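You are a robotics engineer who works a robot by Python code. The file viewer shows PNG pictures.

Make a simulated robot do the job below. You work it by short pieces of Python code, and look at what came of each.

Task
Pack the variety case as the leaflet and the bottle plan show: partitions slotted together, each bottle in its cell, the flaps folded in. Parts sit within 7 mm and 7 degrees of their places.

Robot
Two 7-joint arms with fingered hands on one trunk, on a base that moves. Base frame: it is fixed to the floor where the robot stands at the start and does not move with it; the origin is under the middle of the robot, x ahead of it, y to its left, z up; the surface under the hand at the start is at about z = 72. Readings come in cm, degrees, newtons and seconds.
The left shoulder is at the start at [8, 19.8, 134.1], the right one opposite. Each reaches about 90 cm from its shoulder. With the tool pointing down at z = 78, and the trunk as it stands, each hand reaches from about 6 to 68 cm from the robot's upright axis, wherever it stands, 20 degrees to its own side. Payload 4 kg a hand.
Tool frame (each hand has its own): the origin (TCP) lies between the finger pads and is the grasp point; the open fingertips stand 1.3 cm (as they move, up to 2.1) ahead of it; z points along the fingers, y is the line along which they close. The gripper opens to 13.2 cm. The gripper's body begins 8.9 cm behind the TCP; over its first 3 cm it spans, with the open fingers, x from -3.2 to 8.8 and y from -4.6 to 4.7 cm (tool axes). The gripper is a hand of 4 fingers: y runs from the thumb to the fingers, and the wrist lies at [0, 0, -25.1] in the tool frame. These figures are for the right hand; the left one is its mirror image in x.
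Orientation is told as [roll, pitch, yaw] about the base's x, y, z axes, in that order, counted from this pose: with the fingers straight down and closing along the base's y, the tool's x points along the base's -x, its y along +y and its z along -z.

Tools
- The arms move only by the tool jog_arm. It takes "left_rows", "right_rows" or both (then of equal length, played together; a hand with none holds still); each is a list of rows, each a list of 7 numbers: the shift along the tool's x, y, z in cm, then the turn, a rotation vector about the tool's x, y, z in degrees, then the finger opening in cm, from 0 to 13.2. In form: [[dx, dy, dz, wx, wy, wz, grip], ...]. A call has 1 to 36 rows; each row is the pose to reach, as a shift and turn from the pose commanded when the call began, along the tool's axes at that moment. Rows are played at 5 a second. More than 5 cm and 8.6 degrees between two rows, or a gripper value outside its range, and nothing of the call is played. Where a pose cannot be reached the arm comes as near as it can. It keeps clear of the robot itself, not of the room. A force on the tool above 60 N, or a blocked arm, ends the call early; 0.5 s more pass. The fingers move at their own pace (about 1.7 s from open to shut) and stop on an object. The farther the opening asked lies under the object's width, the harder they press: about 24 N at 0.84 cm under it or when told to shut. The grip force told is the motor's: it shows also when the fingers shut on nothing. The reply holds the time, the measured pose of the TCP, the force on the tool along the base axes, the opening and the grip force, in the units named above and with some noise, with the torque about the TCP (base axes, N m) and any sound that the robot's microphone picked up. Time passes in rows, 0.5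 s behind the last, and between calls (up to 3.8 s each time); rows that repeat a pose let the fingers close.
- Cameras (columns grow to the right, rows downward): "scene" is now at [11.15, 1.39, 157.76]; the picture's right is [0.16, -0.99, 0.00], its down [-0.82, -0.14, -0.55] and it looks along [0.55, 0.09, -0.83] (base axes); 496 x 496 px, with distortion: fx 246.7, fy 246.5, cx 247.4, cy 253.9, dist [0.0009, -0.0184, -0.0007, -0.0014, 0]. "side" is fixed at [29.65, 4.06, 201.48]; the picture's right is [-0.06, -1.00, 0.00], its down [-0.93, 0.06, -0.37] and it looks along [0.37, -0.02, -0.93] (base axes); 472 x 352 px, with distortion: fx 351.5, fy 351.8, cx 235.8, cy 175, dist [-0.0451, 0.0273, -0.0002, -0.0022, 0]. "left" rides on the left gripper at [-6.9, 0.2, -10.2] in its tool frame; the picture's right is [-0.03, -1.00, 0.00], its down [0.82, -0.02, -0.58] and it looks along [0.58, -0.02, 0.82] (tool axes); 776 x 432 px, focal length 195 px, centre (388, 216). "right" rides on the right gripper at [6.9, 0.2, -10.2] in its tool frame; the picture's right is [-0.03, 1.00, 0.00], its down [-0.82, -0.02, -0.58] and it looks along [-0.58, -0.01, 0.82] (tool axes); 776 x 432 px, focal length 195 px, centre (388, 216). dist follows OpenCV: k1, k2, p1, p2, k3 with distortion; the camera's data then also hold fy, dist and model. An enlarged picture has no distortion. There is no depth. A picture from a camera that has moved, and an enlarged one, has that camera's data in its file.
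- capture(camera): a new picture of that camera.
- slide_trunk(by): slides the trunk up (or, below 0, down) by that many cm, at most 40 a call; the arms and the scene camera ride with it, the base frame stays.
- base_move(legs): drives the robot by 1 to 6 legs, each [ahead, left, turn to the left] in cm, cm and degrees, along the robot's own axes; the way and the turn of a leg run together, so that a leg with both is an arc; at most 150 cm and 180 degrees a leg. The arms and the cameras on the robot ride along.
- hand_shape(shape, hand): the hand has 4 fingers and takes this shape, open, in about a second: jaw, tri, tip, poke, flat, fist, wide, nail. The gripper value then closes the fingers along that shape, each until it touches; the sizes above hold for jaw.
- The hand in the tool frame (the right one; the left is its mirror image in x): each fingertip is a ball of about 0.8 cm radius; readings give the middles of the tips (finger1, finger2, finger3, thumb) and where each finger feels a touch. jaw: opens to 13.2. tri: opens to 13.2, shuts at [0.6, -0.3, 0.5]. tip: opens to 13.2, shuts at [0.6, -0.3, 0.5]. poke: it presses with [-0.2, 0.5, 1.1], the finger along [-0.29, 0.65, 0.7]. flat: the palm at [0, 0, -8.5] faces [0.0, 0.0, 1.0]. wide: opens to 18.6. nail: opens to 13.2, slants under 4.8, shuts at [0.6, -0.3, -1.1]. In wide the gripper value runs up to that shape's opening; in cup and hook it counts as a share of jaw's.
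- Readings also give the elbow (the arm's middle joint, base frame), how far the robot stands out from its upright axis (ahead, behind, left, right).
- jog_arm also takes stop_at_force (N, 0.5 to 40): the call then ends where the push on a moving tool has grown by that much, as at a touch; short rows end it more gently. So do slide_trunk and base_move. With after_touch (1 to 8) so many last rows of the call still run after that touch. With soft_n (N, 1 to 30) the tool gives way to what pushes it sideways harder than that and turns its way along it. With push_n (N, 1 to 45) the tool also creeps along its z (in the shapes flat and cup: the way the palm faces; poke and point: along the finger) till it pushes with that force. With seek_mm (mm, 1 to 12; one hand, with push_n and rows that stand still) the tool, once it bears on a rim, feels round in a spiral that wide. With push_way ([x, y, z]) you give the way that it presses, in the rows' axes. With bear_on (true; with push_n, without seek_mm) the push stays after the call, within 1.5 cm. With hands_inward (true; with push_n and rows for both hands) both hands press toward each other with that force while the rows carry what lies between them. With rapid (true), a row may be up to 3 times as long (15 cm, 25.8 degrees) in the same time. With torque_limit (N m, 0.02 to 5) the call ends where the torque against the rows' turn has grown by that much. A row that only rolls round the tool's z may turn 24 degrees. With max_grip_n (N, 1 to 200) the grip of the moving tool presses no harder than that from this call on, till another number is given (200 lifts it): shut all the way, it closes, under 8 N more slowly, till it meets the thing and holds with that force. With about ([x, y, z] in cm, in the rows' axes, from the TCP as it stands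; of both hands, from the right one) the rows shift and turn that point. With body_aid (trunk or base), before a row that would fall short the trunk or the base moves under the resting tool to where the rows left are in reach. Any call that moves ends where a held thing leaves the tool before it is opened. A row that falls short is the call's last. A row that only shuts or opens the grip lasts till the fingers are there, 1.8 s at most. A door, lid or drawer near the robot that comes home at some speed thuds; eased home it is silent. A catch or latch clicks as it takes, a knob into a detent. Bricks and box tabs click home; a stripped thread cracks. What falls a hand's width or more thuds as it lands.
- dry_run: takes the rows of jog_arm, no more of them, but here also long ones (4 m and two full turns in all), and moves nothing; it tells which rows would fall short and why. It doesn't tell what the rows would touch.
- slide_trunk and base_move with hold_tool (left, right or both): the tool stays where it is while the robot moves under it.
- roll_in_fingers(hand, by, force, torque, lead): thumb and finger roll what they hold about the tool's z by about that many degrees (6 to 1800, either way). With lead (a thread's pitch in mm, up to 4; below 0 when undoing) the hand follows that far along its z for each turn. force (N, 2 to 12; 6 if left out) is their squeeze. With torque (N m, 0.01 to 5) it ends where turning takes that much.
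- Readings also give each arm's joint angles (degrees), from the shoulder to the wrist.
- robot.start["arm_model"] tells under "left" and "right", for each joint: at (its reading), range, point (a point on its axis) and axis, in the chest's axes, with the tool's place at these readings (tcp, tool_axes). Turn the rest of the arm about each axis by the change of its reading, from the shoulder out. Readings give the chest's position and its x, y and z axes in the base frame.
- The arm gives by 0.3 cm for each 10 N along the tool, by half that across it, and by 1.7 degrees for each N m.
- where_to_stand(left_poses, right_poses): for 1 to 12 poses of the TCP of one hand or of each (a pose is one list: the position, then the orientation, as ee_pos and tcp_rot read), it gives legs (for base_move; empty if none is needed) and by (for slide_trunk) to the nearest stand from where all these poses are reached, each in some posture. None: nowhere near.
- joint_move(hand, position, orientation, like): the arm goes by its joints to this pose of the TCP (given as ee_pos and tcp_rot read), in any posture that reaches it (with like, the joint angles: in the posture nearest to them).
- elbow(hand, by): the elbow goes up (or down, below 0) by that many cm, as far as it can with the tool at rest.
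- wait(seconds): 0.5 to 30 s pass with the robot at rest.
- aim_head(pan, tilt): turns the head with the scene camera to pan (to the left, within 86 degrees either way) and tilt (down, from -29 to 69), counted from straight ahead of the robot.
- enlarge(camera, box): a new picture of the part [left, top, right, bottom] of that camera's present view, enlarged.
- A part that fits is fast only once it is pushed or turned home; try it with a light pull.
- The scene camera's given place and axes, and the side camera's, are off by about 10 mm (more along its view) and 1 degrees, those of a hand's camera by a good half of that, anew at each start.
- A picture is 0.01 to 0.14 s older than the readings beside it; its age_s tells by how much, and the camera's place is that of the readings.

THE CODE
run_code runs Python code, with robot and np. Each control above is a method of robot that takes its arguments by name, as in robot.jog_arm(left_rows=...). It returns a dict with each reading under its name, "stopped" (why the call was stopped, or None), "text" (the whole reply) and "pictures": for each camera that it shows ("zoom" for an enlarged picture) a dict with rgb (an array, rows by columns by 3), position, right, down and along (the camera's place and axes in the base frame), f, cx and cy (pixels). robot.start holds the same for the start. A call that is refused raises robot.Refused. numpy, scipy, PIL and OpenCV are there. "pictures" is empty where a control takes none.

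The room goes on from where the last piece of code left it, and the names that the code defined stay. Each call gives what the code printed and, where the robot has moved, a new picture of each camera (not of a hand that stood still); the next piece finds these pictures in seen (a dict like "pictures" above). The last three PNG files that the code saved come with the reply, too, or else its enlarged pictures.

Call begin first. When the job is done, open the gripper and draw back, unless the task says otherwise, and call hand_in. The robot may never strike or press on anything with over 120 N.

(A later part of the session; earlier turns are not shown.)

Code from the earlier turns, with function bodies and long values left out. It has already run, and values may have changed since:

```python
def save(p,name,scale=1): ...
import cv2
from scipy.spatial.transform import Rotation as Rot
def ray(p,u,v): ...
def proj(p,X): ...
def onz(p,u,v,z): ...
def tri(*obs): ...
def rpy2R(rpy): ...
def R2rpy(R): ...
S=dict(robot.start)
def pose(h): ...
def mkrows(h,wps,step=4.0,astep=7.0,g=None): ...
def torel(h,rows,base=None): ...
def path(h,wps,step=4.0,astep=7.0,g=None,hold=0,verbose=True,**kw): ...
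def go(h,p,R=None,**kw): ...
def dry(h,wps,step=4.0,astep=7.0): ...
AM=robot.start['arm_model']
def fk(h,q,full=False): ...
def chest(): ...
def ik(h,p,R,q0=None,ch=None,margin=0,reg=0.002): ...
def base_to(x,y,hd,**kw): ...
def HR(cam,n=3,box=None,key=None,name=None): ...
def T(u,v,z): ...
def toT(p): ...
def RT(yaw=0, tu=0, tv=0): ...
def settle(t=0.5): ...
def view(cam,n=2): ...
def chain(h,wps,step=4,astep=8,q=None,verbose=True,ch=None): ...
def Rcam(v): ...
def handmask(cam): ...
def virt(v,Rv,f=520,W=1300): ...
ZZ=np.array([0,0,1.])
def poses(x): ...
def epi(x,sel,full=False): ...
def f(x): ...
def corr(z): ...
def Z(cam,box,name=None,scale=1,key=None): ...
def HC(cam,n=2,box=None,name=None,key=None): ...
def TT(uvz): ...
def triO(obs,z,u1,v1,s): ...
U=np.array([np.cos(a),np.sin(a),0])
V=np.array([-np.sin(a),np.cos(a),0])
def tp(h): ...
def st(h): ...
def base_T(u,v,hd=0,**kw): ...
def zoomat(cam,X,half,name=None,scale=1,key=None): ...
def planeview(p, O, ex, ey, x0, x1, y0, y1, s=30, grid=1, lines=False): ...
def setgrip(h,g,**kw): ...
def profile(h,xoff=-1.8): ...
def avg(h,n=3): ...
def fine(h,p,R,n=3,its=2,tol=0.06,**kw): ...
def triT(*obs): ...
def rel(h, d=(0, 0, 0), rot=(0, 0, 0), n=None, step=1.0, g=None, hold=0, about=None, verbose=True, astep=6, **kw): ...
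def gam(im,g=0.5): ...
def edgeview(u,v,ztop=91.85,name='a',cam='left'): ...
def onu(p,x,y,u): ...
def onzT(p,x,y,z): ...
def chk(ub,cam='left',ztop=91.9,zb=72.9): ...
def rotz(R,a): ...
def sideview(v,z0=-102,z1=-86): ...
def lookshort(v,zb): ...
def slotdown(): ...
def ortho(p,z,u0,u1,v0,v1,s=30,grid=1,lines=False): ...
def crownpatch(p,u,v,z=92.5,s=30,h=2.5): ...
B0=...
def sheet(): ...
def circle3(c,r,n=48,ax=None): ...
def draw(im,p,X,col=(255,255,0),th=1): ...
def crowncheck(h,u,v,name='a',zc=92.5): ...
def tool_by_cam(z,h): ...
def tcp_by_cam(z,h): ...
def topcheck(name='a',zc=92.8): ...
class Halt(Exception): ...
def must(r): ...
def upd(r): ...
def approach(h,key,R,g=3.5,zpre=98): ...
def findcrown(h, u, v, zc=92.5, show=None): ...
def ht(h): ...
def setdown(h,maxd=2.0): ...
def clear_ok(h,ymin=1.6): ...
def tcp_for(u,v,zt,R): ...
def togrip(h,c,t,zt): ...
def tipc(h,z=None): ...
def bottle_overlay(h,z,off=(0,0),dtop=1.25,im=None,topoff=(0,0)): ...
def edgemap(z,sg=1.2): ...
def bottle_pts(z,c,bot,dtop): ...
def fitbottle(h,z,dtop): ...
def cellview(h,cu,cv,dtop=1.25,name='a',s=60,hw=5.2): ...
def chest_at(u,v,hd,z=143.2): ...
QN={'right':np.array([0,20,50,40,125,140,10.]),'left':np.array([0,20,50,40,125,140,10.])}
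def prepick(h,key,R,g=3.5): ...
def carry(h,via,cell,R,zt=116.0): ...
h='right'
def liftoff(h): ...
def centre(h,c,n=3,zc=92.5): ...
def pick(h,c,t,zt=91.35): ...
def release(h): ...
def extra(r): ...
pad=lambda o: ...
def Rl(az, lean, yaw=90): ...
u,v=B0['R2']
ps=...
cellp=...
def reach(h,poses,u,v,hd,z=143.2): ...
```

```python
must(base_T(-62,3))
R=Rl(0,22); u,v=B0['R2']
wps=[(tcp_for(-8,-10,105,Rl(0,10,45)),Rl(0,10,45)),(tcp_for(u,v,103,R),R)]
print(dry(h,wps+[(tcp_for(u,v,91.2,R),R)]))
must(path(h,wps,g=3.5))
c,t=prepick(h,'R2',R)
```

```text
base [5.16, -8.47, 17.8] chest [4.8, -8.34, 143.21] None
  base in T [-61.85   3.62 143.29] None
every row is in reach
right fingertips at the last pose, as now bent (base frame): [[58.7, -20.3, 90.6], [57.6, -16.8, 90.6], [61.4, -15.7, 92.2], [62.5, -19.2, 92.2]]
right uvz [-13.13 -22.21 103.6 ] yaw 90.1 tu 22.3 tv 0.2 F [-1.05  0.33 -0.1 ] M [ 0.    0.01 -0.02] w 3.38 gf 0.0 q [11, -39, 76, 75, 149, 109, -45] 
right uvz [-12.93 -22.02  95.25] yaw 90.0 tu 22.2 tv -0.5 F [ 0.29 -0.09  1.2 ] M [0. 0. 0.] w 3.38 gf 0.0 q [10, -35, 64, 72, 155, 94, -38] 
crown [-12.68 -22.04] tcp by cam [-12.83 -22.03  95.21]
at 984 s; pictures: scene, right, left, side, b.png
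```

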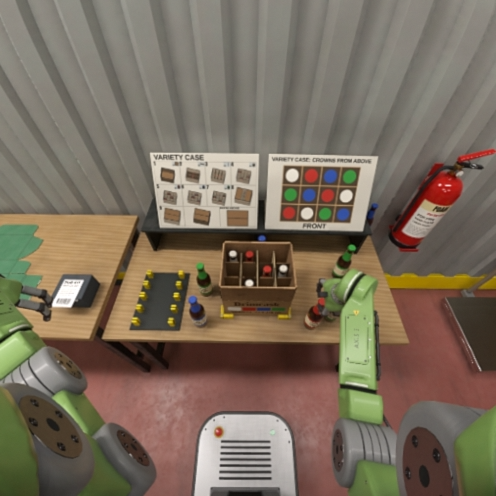

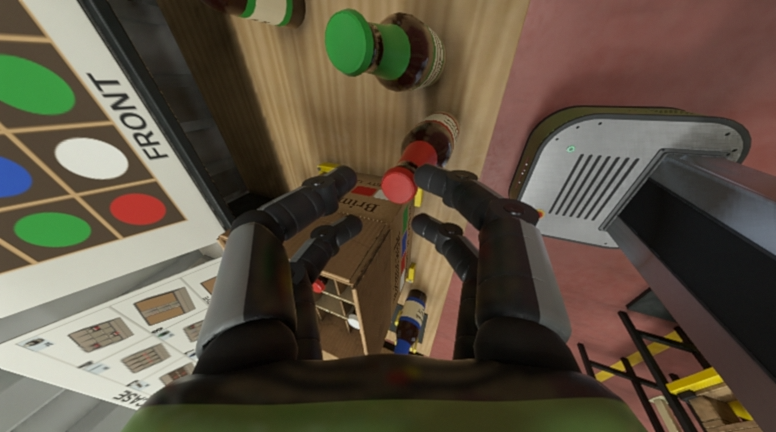

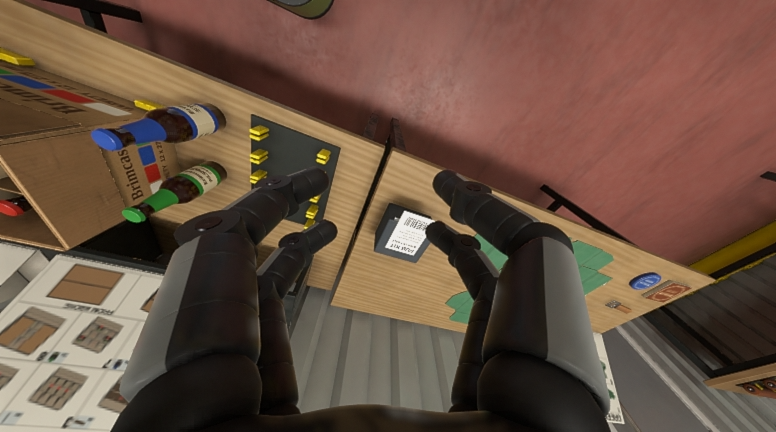

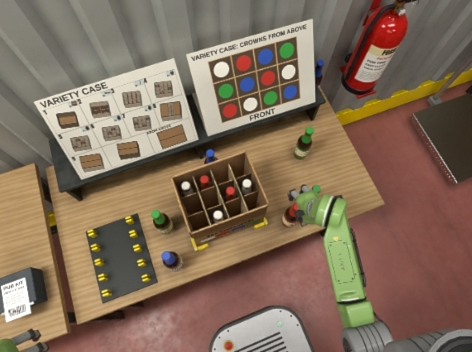

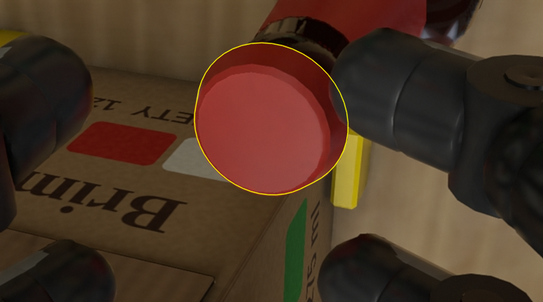

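```python
dtop=pick(h,c,t,zt=91.2); print('dtop',dtop)
must(rel(h,(0,0,1.5),step=0.5,verbose=False))
must(rel(h,(0,0,0),(0,7,0),about=tipc(h),astep=2,hold=3)); settle(1.0)
def hang(h,dtop,name='a'):
    c0=toT(tipc(h)); zb=c0[2]+dtop-20
    cam=robot.capture(camera=h)['pictures'][h]; d=cam['position']-T(c0[0],c0[1],zb); d[2]=0; d/=np.linalg.norm(d)
    z=zoomat(h,T(c0[0],c0[1],zb)-d*0.5,80,key='cv'); c,bot=fitbottle(h,z,dtop)
    print('tips',toT(c),'FOOT',toT(bot),'F',S.get(h+'_mean force'))
    im=gam(z['rgb'],0.6)
    for sgm in bottle_pts(z,c,bot,dtop): draw(im,z,sgm,(255,0,255))
    save(im,name+'.png'); return toT(bot)-toT(c)
print(hang(h,dtop))
```

```text
right uvz [-12.85 -22.03  91.62] yaw 90.0 tu 22.2 tv -0.5 F [ 0.39 -0.44  0.1 ] M [ 0.01 -0.01  0.  ] w 3.38 gf 0.0 q [10, -33, 59, 70, 158, 88, -36] 
crown [-12.72 -22.02] tcp by cam [-12.83 -21.97  91.67]
  off [-0.08 -0.04]
   tips [[1.81, 0.56, 0.38], [-1.69, 0.72, 0.46], [-1.74, -0.45, 0.29], [2.0, -0.48, 0.38]] touch [None, None, [-1.58, -0.06, 0.4], None] F [-0.52, 0.02, -0.52] w 0.03 gf 20.5
   tips [[1.81, 0.56, 0.38], [-1.81, 0.73, 0.4], [-1.83, -0.25, 0.38], [2.0, -0.48, 0.38]] touch None F [-0.01, 0.05, -4.29] w 0.01 gf 23.8
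dtop 1.3039068215919514
right uvz [-12.95 -21.92  94.67] yaw 90.2 tu 15.2 tv -0.1 F [-1.68  0.   -5.  ] M [-0.02  0.02  0.01] w 0.0 gf 23.9 q [10, -30, 65, 66, 150, 103, -41] 
tips [-12.61 -22.04  94.29] FOOT [-12.51 -21.92  75.6 ] F [0.27, -0.17, -4.33]
[  0.1    0.12 -18.7 ]
at 1002 s; pictures: scene, right, side, b.png, c.png, a.png
```

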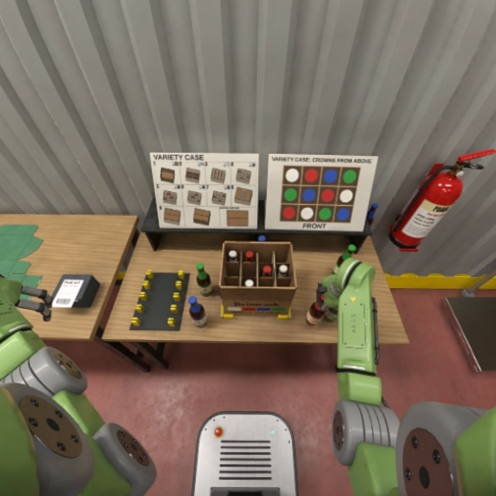

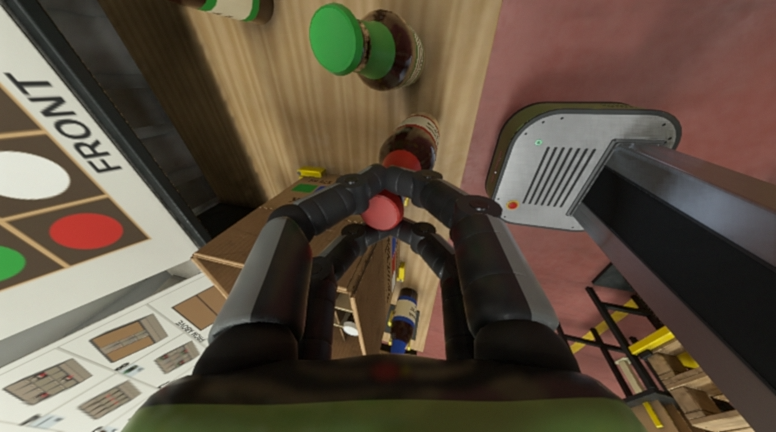

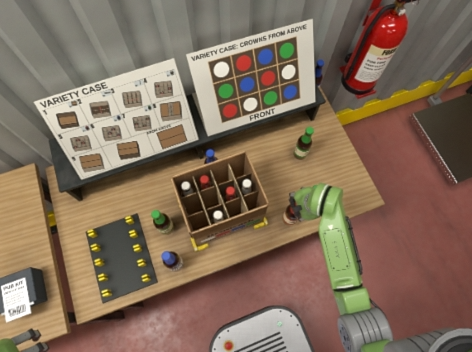

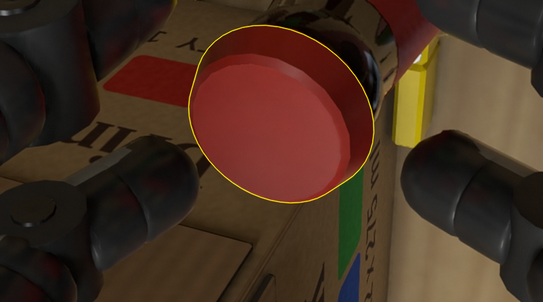

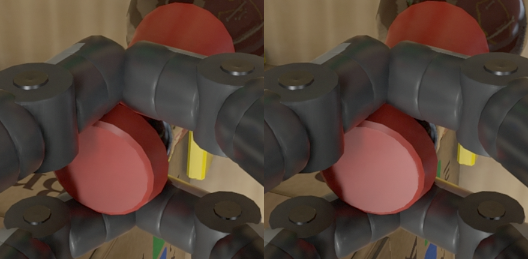

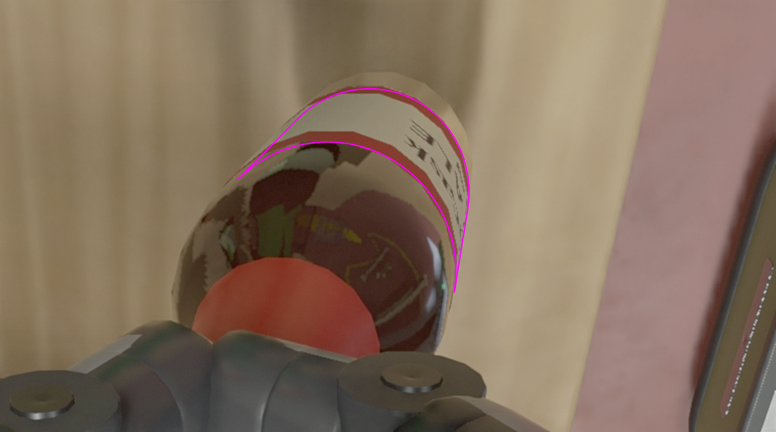

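```python
c0=toT(tipc(h))
wps=[(tcp_for(c0[0],c0[1],116,Rl(0,15)),Rl(0,15)),(tcp_for(-8,-8,116,Rl(45,15)),Rl(45,15)),(tcp_for(-6.1,9.3,116,Rl(90,15)),Rl(90,15))]
d=dry(h,wps); print(d)
if d.startswith('every'):
    must(path(h,wps[:1],step=2.5,verbose=False)); must(path(h,wps[1:],step=1.8,astep=4,hold=3)); settle(1.0)
    b=cellview(h,-6.1,9.3,dtop)
```

```text
every row is in reach
right fingertips at the last pose, as now bent (base frame): [[59.1, 13.8, 116.1], [55.7, 12.7, 116.1], [55.4, 13.5, 116.4], [59.0, 14.8, 116.3]]
right uvz [ -6.07   8.97 116.74] yaw -179.8 tu -0.1 tv 15.4 F [ 0.02  0.73 -4.2 ] M [-0.03 -0.01 -0.02] w 0.0 gf 24.2 q [-21, 20, 71, 26, 138, 144, -120] 
tips [ -5.87   9.04 116.15] FOOT [-6.19  9.2  97.45] F [-0.2, 0.03, -4.63]
at 1012 s; pictures: scene, right, side, a.png
```

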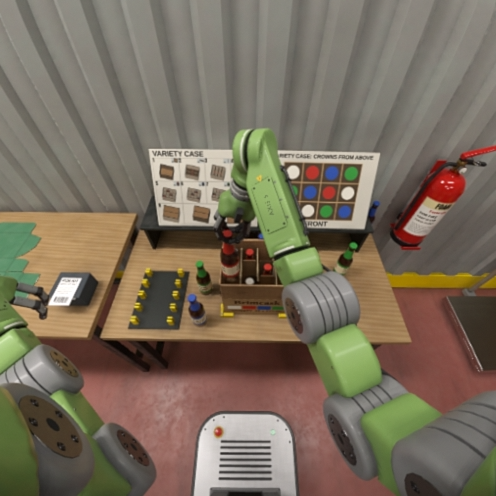

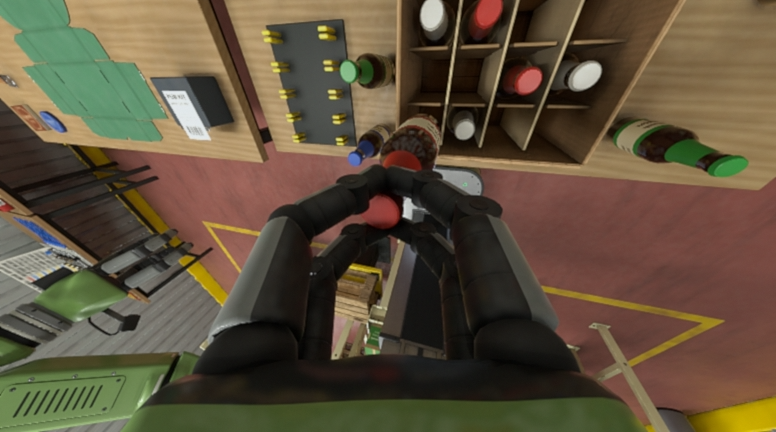

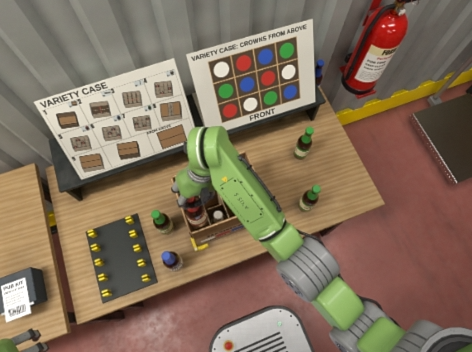

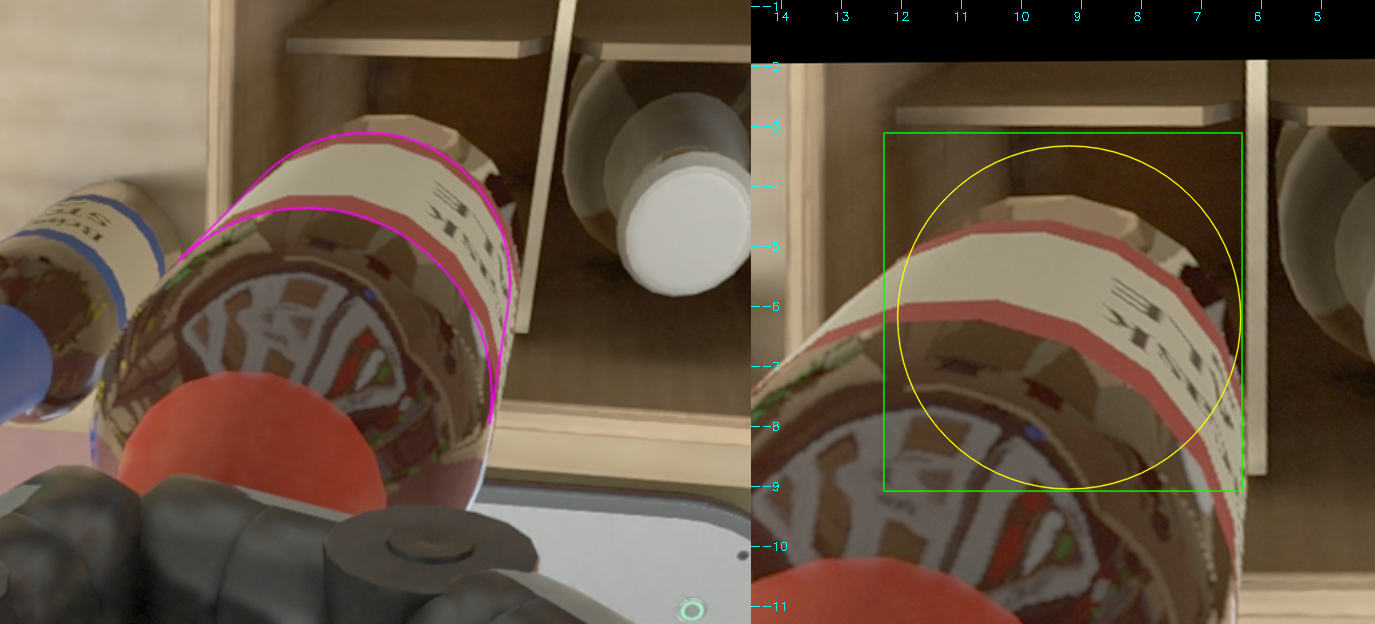

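```python
ims=[]
for cam_,key,w in (('right','G3',120),('left','B1',110)):
    u,v=B0[key]
    z=zoomat(cam_,T(u,v,81),w,key='lb')
    # unwrap the near side of the bottle: angle x height
    o=z['position']-T(u,v,0); o[2]=0; o/=np.linalg.norm(o); e2=np.cross(ZZ,o)
    hs=np.arange(14,-1,-0.025); an=np.radians(np.arange(-60,60,0.4))
    P=T(u,v,72.5)+hs[:,None,None]*ZZ+2.86*(np.cos(an)[None,:,None]*o+np.sin(an)[None,:,None]*e2)
    px=proj(z,P.reshape(-1,3)).astype(np.float32).reshape(len(hs),len(an),2)
    im=gam(cv2.remap(z['rgb'],px[...,0],px[...,1],cv2.INTER_LINEAR),0.7).copy()
    for k in range(0,14):
        y=int((14-k)/0.025); cv2.line(im,(0,y),(20,y),(0,255,255),1); cv2.putText(im,str(k),(22,y+4),0,0.4,(0,255,255),1)
    ims.append(im)
save(np.hstack(ims),'a.png')
```

```text
Traceback (most recent call last):
  File "code127", line 4, in <module>
    z=zoomat(cam_,T(u,v,81),w,key='lb')
  File "code22", line 8, in zoomat
    return Z(cam,[x0,y0,x0+2*hx,y0+2*hy],name,scale,key)
  File "code17", line 20, in Z
    corr(z); P[key or name]=z
             ~^^^^^^^^^^^^^
IndexError: only integers, slices (`:`), ellipsis (`...`), numpy.newaxis (`None`) and integer or boolean arrays are valid indices
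at 1012 s; pictures: 1246_zoom.png, 1248_zoom.png
```

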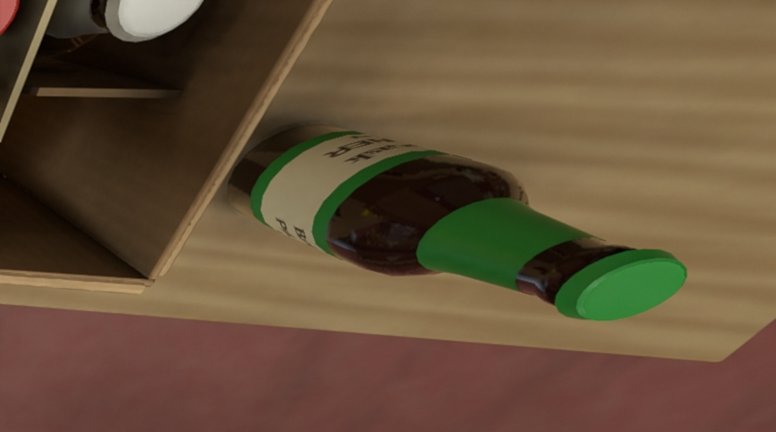

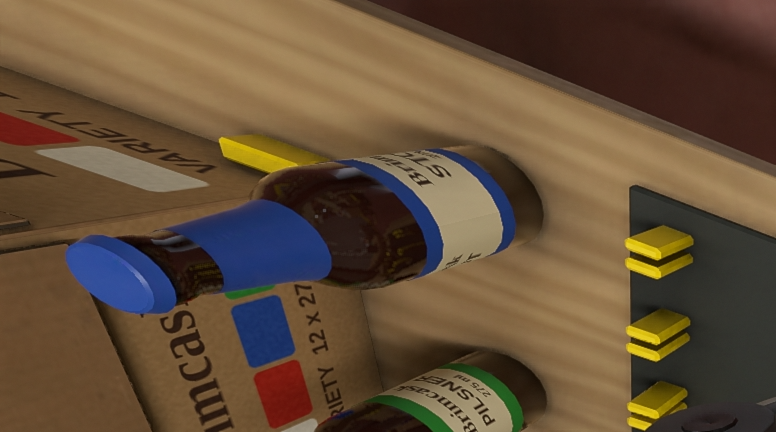

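```python
P={}
ims=[]
for cam_,key,w in (('right','G3',120),('left','B1',110)):
    u,v=B0[key]
    z=zoomat(cam_,T(u,v,81),w,key='lb')
    o=z['position']-T(u,v,0); o[2]=0; o/=np.linalg.norm(o); e2=np.cross(ZZ,o)
    hs=np.arange(14,-1,-0.025); an=np.radians(np.arange(-100,100,0.4))
    P3=T(u,v,72.5)+hs[:,None,None]*ZZ+2.86*(np.cos(an)[None,:,None]*o+np.sin(an)[None,:,None]*e2)
    px=proj(z,P3.reshape(-1,3)).astype(np.float32).reshape(len(hs),len(an),2)
    im=gam(cv2.remap(z['rgb'],px[...,0],px[...,1],cv2.INTER_LINEAR),0.7).copy()
    for k in range(0,14):
        y=int((14-k)/0.025); cv2.line(im,(240,y),(260,y),(0,255,255),1); cv2.putText(im,str(k),(262,y+4),0,0.4,(0,255,255),1)
    ims.append(im)
save(np.hstack(ims),'a.png')
```

```text
at 1012 s; pictures: a.png
```

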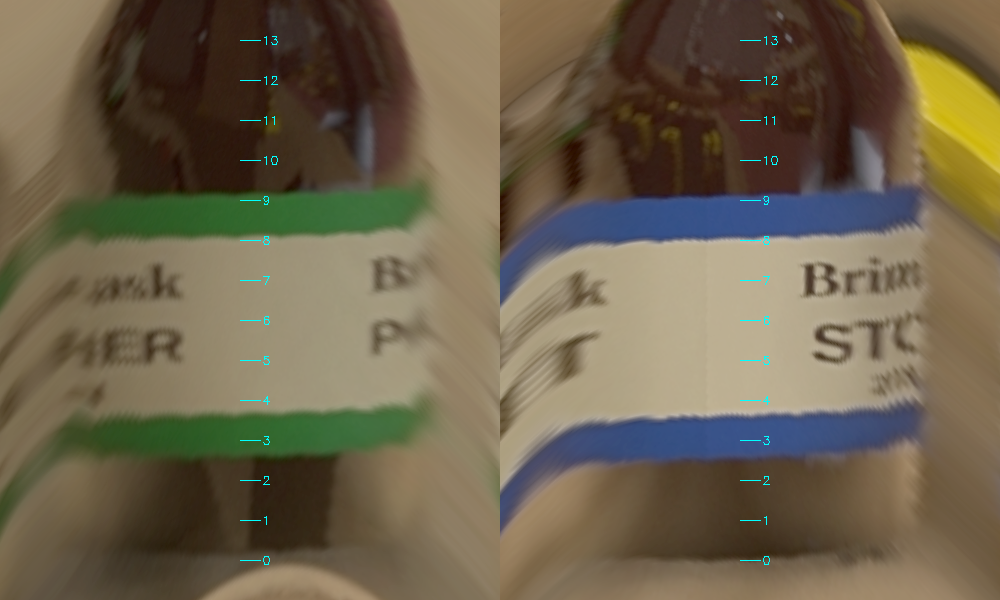

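```python
from scipy.optimize import minimize
def bottle_pts(z,c,bot,dtop):
    top=c+np.array([0,0,dtop]); ax=top-bot; ax/=np.linalg.norm(ax); o=z['position']
    d=o-bot; d-=ax*(d@ax); D=np.linalg.norm(d); e1=d/D; e2=np.cross(ax,e1); r=2.85; am=np.arccos(r/D); segs=[]
    for hh in (0.2,2.5,3.55,8.0,9.05):
        t=np.linspace(-am,am,30); segs.append(bot+ax*hh+r*(np.cos(t)[:,None]*e1+np.sin(t)[:,None]*e2))
    for sg in (-1,1):
        hh=np.linspace(2.5,9.0,30); segs.append(bot+hh[:,None]*ax+r*(np.cos(am)*e1+sg*np.sin(am)*e2))
    return segs
def fitbottle(h,z,dtop):
    gx,gy=edgemap(z); c=tipc(h,z); best=(-1,0,0)
    def score(du,dv,tu=0,tv=0):
        sc=0
        for sgm in bottle_pts(z,c+tu*U+tv*V,c+np.array([0,0,dtop-20])+du*U+dv*V,dtop):
            px=proj(z,sgm).astype(np.float32); t=np.gradient(px,axis=0); n=np.stack([-t[:,1],t[:,0]],1); n/=np.linalg.norm(n,axis=1,keepdims=True)
            a=cv2.remap(gx,px[:,0:1].copy(),px[:,1:2].copy(),cv2.INTER_LINEAR)[:,0]; b=cv2.remap(gy,px[:,0:1].copy(),px[:,1:2].copy(),cv2.INTER_LINEAR)[:,0]
            sc+=np.minimum(np.linalg.norm(a*n[:,0:1]+b*n[:,1:2],axis=1),120).mean()
        return sc
    for du in np.arange(-1.2,1.21,0.08):
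        for dv in np.arange(-1.2,1.21,0.08):
            sc=score(du,dv)
            if sc>best[0]: best=(sc,du,dv)
    x0=np.array([best[1],best[2],0,0]); sim=np.vstack([x0,x0+np.eye(4)*0.15])
    r=minimize(lambda x:-score(*x)+20*(x[2]**2+x[3]**2),x0,method='Nelder-Mead',options=dict(initial_simplex=sim,xatol=0.005,fatol=0.1,maxfev=400)); x=r.x
    return c+x[2]*U+x[3]*V,c+np.array([0,0,dtop-20])+x[0]*U+x[1]*V
b=cellview(h,-6.1,9.3,dtop)
print('left wall, front wall:'); z=Z(h,[330,40,600,190],key='w'); save(gam(ortho('w',95.85,-11,-2,-1,14,50,1),0.6),'b.png')
```

```text
tips [ -5.77   9.12 116.15] FOOT [-6.13  9.   97.45] F [-0.2, 0.03, -4.63]
left wall, front wall:
at 1012 s; pictures: a.png, b.png
```

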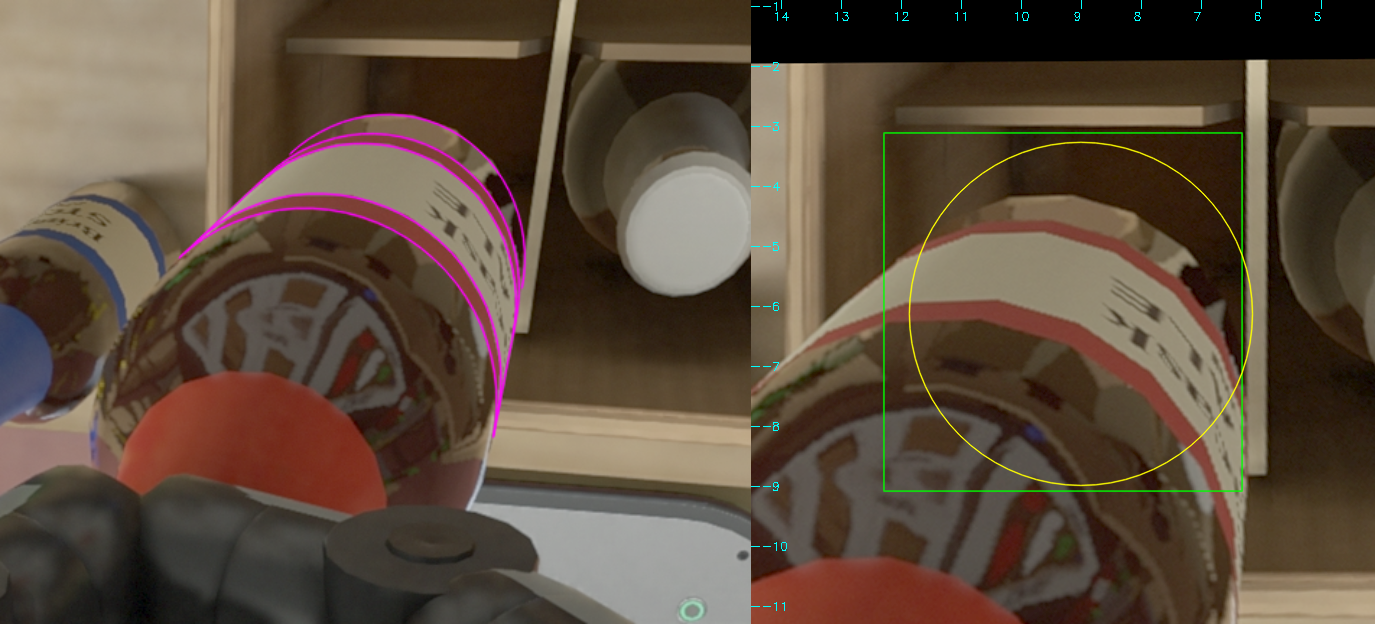

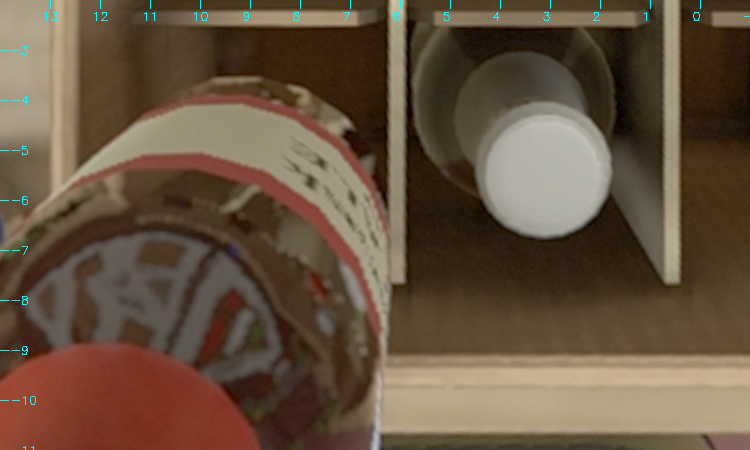

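```python
must(rel(h,(0.1,0.3,0),hold=2,verbose=False)); settle()
must(rel(h,(0,0,-4.2),step=0.4,stop_at_force=2,verbose=False)); settle()
b=cellview(h,-6.03,9.31,dtop)
```

```text
tips [ -5.58   9.58 111.95] FOOT [-5.97  9.33 93.26] F [-0.38, 0.15, -4.63]
at 1017 s; pictures: scene, right, side, a.png
```

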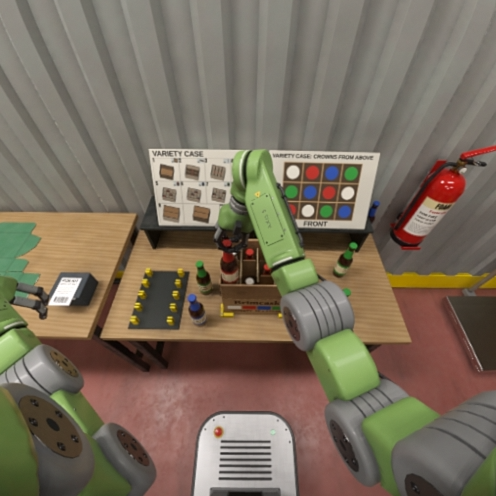

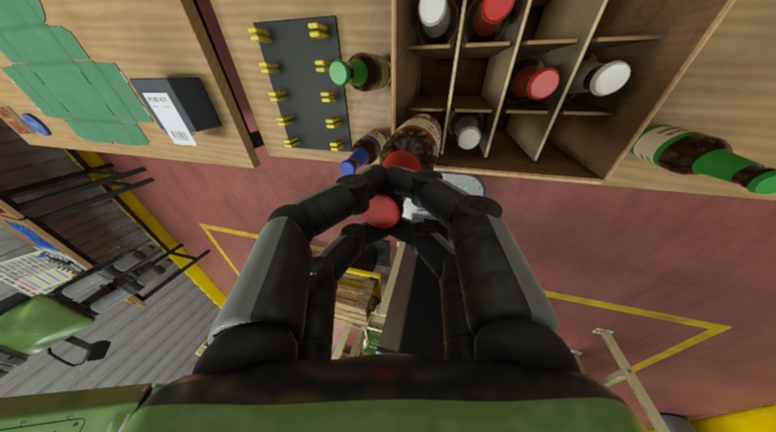

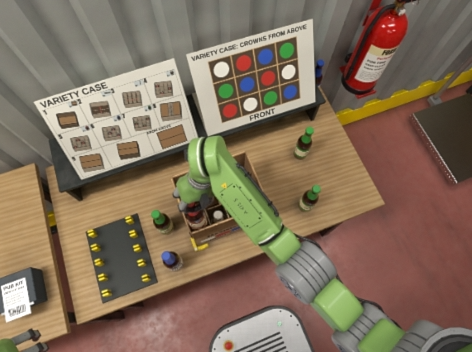

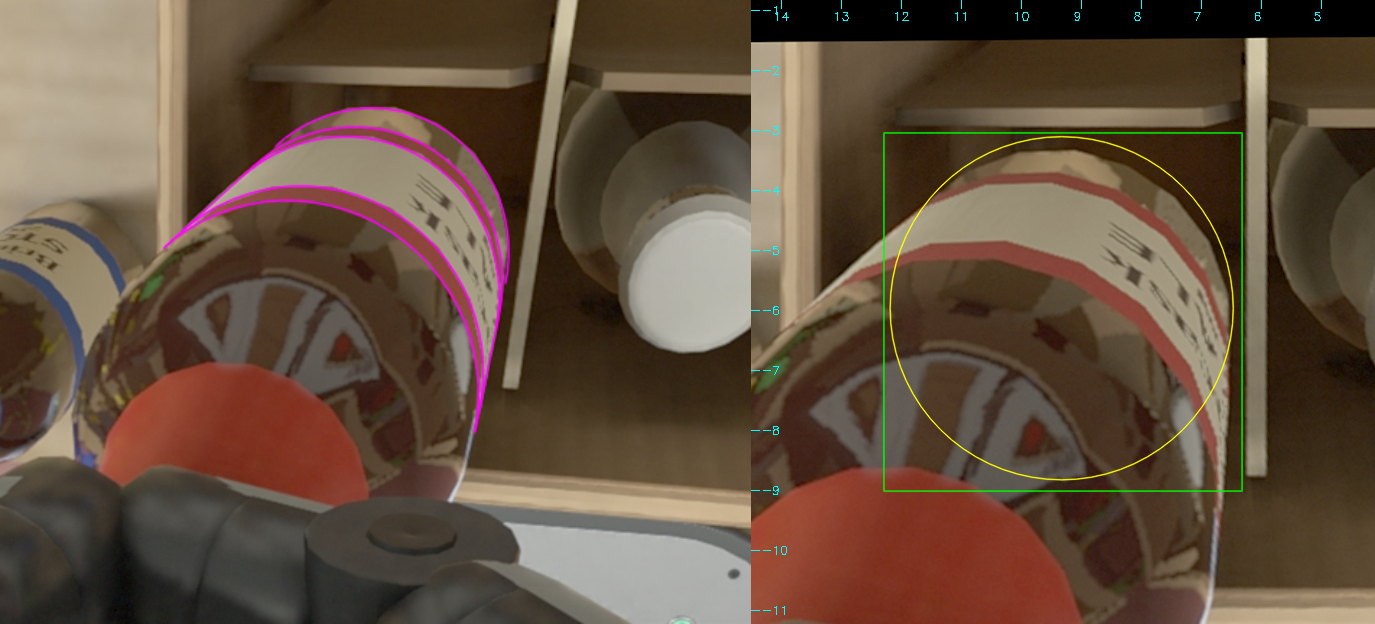

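```python
must(rel(h,(0,0,-3.0),step=0.3,stop_at_force=2,verbose=False)); settle(); print(S[h+'_mean force'])
r=upd(robot.slide_trunk(by=-7,stop_at_force=3)); print(r['stopped']); must(r); settle(); st(h)
c_=toT(tipc(h))
must(rel(h,(-5.9-c_[0],9.15-c_[1],94.6-c_[2]),step=0.7,stop_at_force=2.5,hold=2)); settle(); ht(h)
must(rel(h,(0,0,0),(5.7,0,0),about=tipc(h),astep=1.5,hold=2,stop_at_force=3.5)); settle(); ht(h)
print(toT(tipc(h)))
z=Z(h,[288,100,488,261],'a')
```

```text
[-0.1, -0.27, -3.91]
None
right uvz [ -5.82   9.26 102.42] yaw -179.8 tu -0.1 tv 15.4 F [ 0.41 -0.02 -3.7 ] M [0.02 0.02 0.01] w 0.0 gf 24.4 q [-21, 16, 61, 34, 146, 133, -113] 
right uvz [-5.86  9.07 95.04] yaw -179.8 tu -0.2 tv 15.4 F [ 0.09  0.29 -4.5 ] M [-0.03 -0.02  0.02] w 0.0 gf 23.8 q [-20, 14, 52, 38, 153, 122, -108] 
   tips [[1.81, 0.56, 0.38], [-1.8, 0.61, 0.42], [-1.83, -0.25, 0.38], [1.93, -0.46, 0.41]] touch None F [0.08, -0.04, -4.08] w 0.0 gf 24.1
right uvz [-5.83  9.01 95.  ] yaw -179.8 tu -0.2 tv 21.0 F [-0.41 -0.29 -4.1 ] M [-0.02 -0.03  0.03] w 0.0 gf 23.9 q [-18, 12, 52, 40, 159, 120, -109] 
   tips [[1.81, 0.56, 0.38], [-1.8, 0.61, 0.42], [-1.83, -0.25, 0.38], [1.93, -0.46, 0.41]] touch None F [0.34, -0.36, -4.64] w 0.0 gf 23.9
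[-5.85  9.19 94.52]
at 1031 s; pictures: scene, right, left, side, a.png
```

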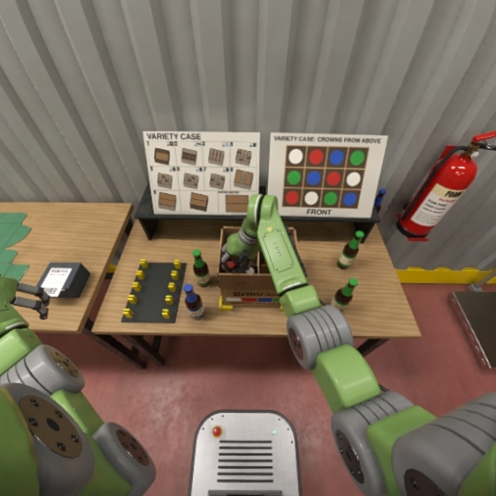

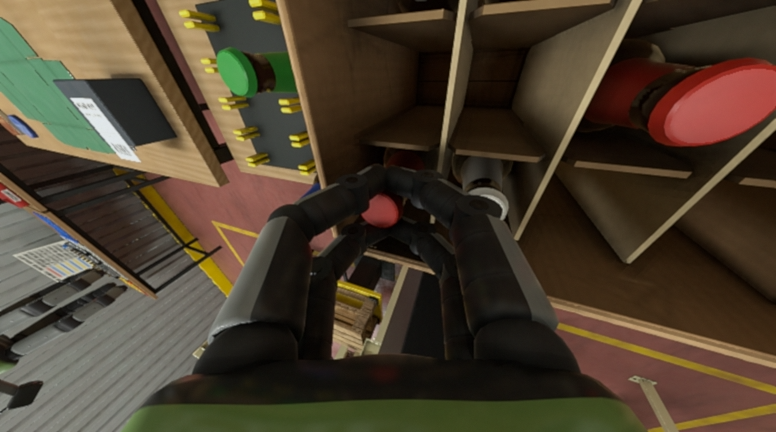

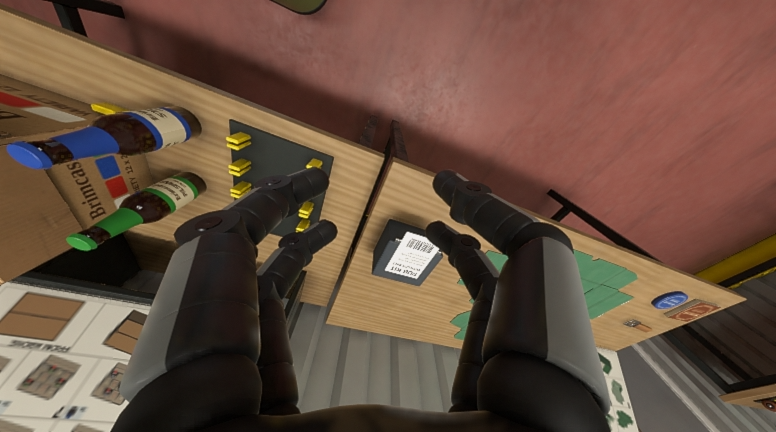

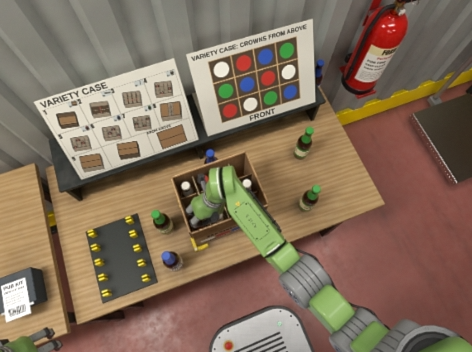

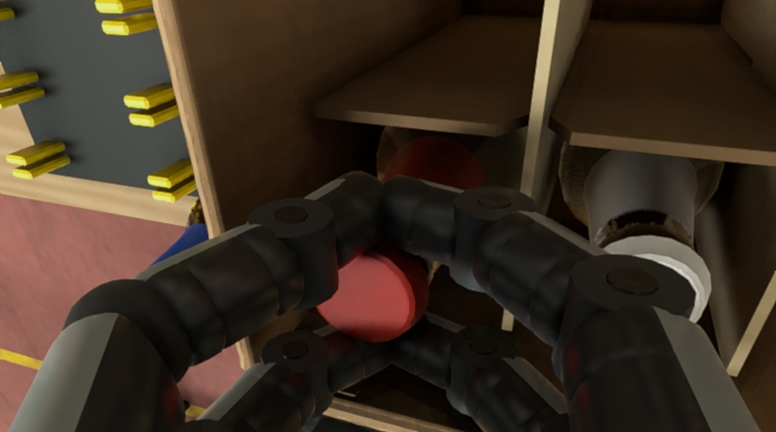

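```python
c_=toT(tipc(h))
r=rel(h,(0,0,92.2-c_[2]),step=0.2,stop_at_force=2.5,hold=2); settle(); ht(h); print(toT(tipc(h)))
must(r)
setgrip(h,0.5); settle(1.0); ht(h)
setgrip(h,1.0); settle(1.0); ht(h)
z=Z(h,[288,100,488,261],'a')
```

```text
right uvz [-5.96  9.02 92.86] yaw -179.8 tu -0.2 tv 21.0 F [-0.19  0.06 -4.3 ] M [-0.02  0.01  0.01] w 0.0 gf 24.3 q [-18, 12, 49, 40, 161, 116, -107] 
   tips [[1.81, 0.56, 0.38], [-1.8, 0.61, 0.42], [-1.83, -0.25, 0.38], [1.93, -0.46, 0.41]] touch None F [-0.26, 0.08, -4.64] w 0.0 gf 24.1
[-5.96  9.18 92.4 ]
   tips [[1.76, 0.94, 0.44], [-1.72, 0.97, 0.48], [-1.79, -1.1, 0.5], [1.8, -0.99, 0.49]] touch [None, None, [-1.26, -0.78, 0.47], [1.21, -0.83, 0.5]] F [-0.5, -0.1, -0.11] w 0.43 gf 0.1
   tips [[1.79, 0.73, 0.4], [-1.76, 0.77, 0.5], [-1.81, -1.16, 0.38], [1.87, -1.1, 0.38]] touch [None, None, [-1.23, -0.8, 0.33], None] F [-0.49, 0.19, 0.23] w 1.16 gf 3.2
at 1039 s; pictures: scene, right, side, a.png
```

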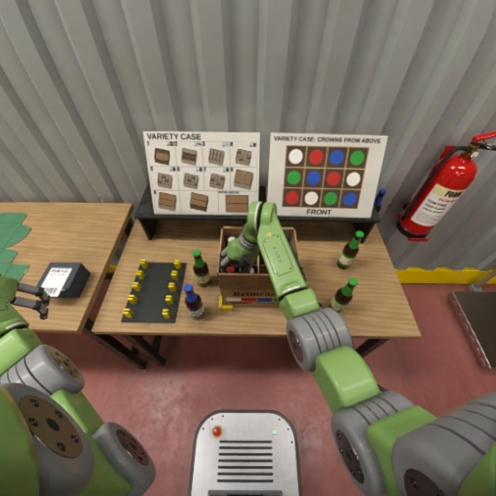

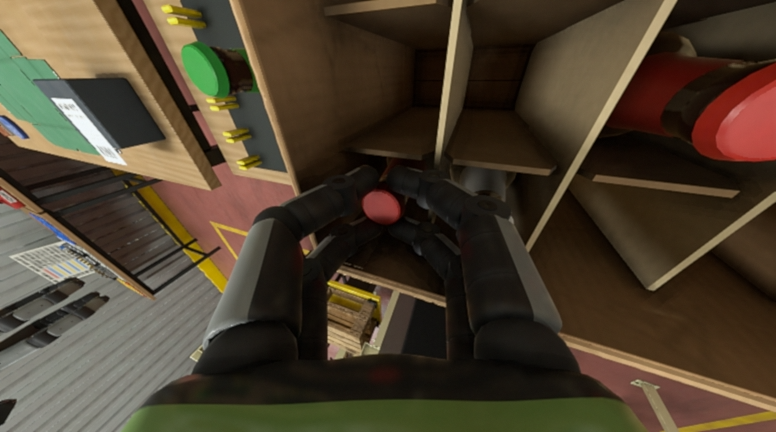

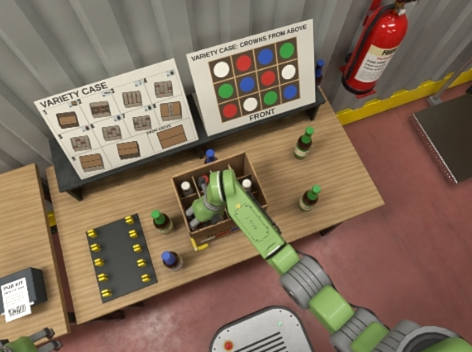

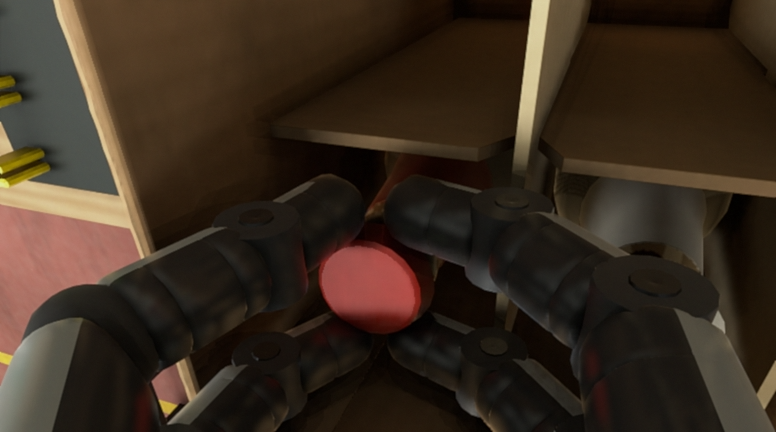

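```python
r=rel(h,(0,-0.05,0.4),step=0.15,hold=2,stop_at_force=2.5); settle(); ht(h)
setgrip(h,1.9); settle(1.0); ht(h); st(h)
z=Z(h,[288,100,488,261],'a')
```

```text
right uvz [-6.01  8.99 93.26] yaw -179.8 tu -0.2 tv 21.0 F [-1.1  -0.18  1.1 ] M [ 0.01  0.04 -0.01] w 0.88 gf 0.0 q [-18, 12, 50, 40, 161, 117, -108] stopped in row 5 (right hand): the held thing left the tool; the commanded pose is now the measured one
   >> right joints allow a turn about the tool's z of: [280.0, -60.0] | stopped in row 5 (right hand): the held thing left the tool; the commanded pose is now the measured one
   tips [[1.81, 1.24, 0.56], [-1.78, 1.34, 0.48], [-1.71, -1.44, 0.65], [1.84, -1.4, 0.71]] touch [None, None, [-1.11, -1.11, 0.64], None] F [-0.24, 0.1, 0.49] w 0.94 gf 0.0
   tips [[1.77, 1.77, 0.58], [-1.86, 1.69, 0.54], [-1.83, -1.77, 0.46], [1.88, -1.63, 0.65]] touch [None, None, [-1.31, -1.38, 0.83], None] F [-0.58, 0.05, 0.94] w 1.71 gf 0.1
right uvz [-6.06  8.88 93.2 ] yaw -179.8 tu -0.2 tv 21.1 F [-0.6   1.44  0.6 ] M [ 0.03 -0.02 -0.03] w 1.71 gf 0.1 q [-18, 12, 49, 40, 161, 117, -108]
at 1044 s; pictures: scene, right, side, a.png
```

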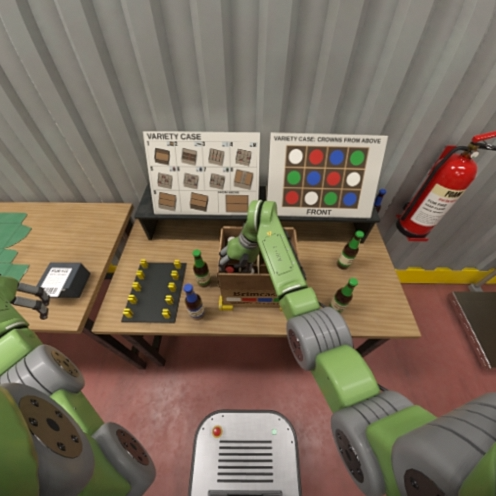

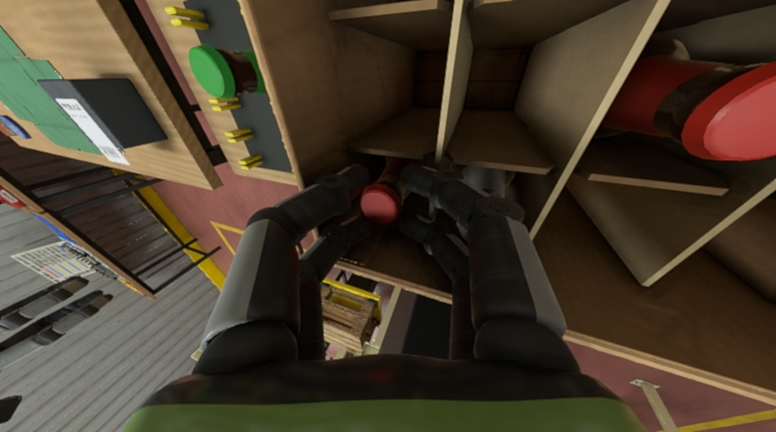

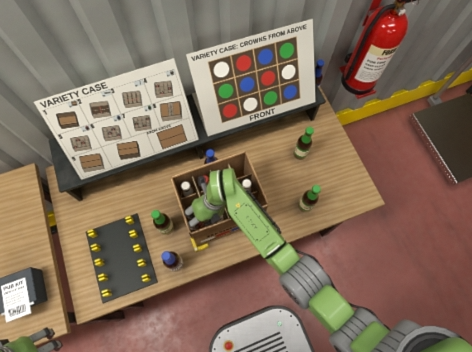

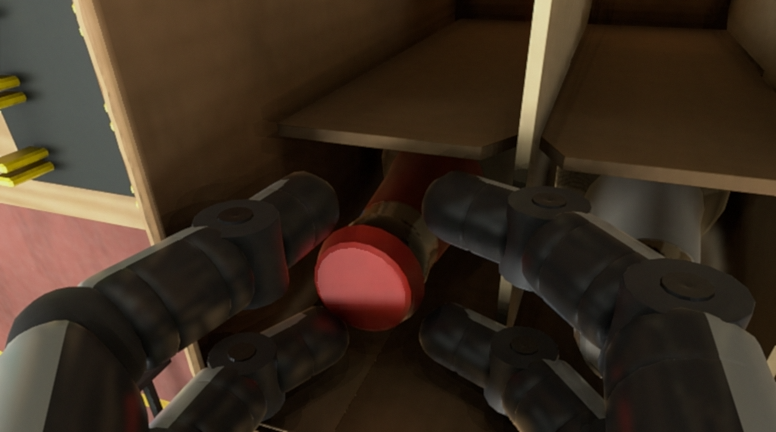

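```python
must(rel(h,(0,0,1.5),step=0.2,stop_at_force=2.5,hold=1)); settle(); ht(h)
if S[h+'_mean force'][2]<-1.5: raise Halt('weight')
must(rel(h,(0.5,-2,8),step=0.8,stop_at_force=3,hold=1))
r=upd(robot.slide_trunk(by=7)); settle(); st(h)
z=Z(h,[330,0,680,230],'b')
```

```text
right uvz [-5.92  8.84 94.69] yaw -179.8 tu -0.2 tv 21.1 F [-0.05 -0.82  0.5 ] M [0.01 0.02 0.  ] w 1.71 gf 0.0 q [-18, 12, 51, 40, 160, 119, -108] 
   tips [[1.77, 1.77, 0.58], [-1.86, 1.69, 0.54], [-1.8, -1.7, 0.51], [1.88, -1.63, 0.65]] touch None F [-0.17, 0.26, 0.07] w 1.71 gf 0.0
right uvz [ -5.35   6.98 102.73] yaw -179.8 tu -0.2 tv 21.0 F [-0.02 -0.41  0.3 ] M [-0.01 -0.03  0.01] w 1.71 gf 0.1 q [-16, 14, 61, 38, 151, 134, -116] 
right uvz [ -5.42   6.93 109.71] yaw -179.8 tu -0.2 tv 21.0 F [ 0.38  0.2  -0.4 ] M [-0.02 -0.04  0.01] w 1.71 gf 0.1 q [-16, 13, 62, 37, 151, 134, -116]
at 1052 s; pictures: scene, right, left, side, b.png
```

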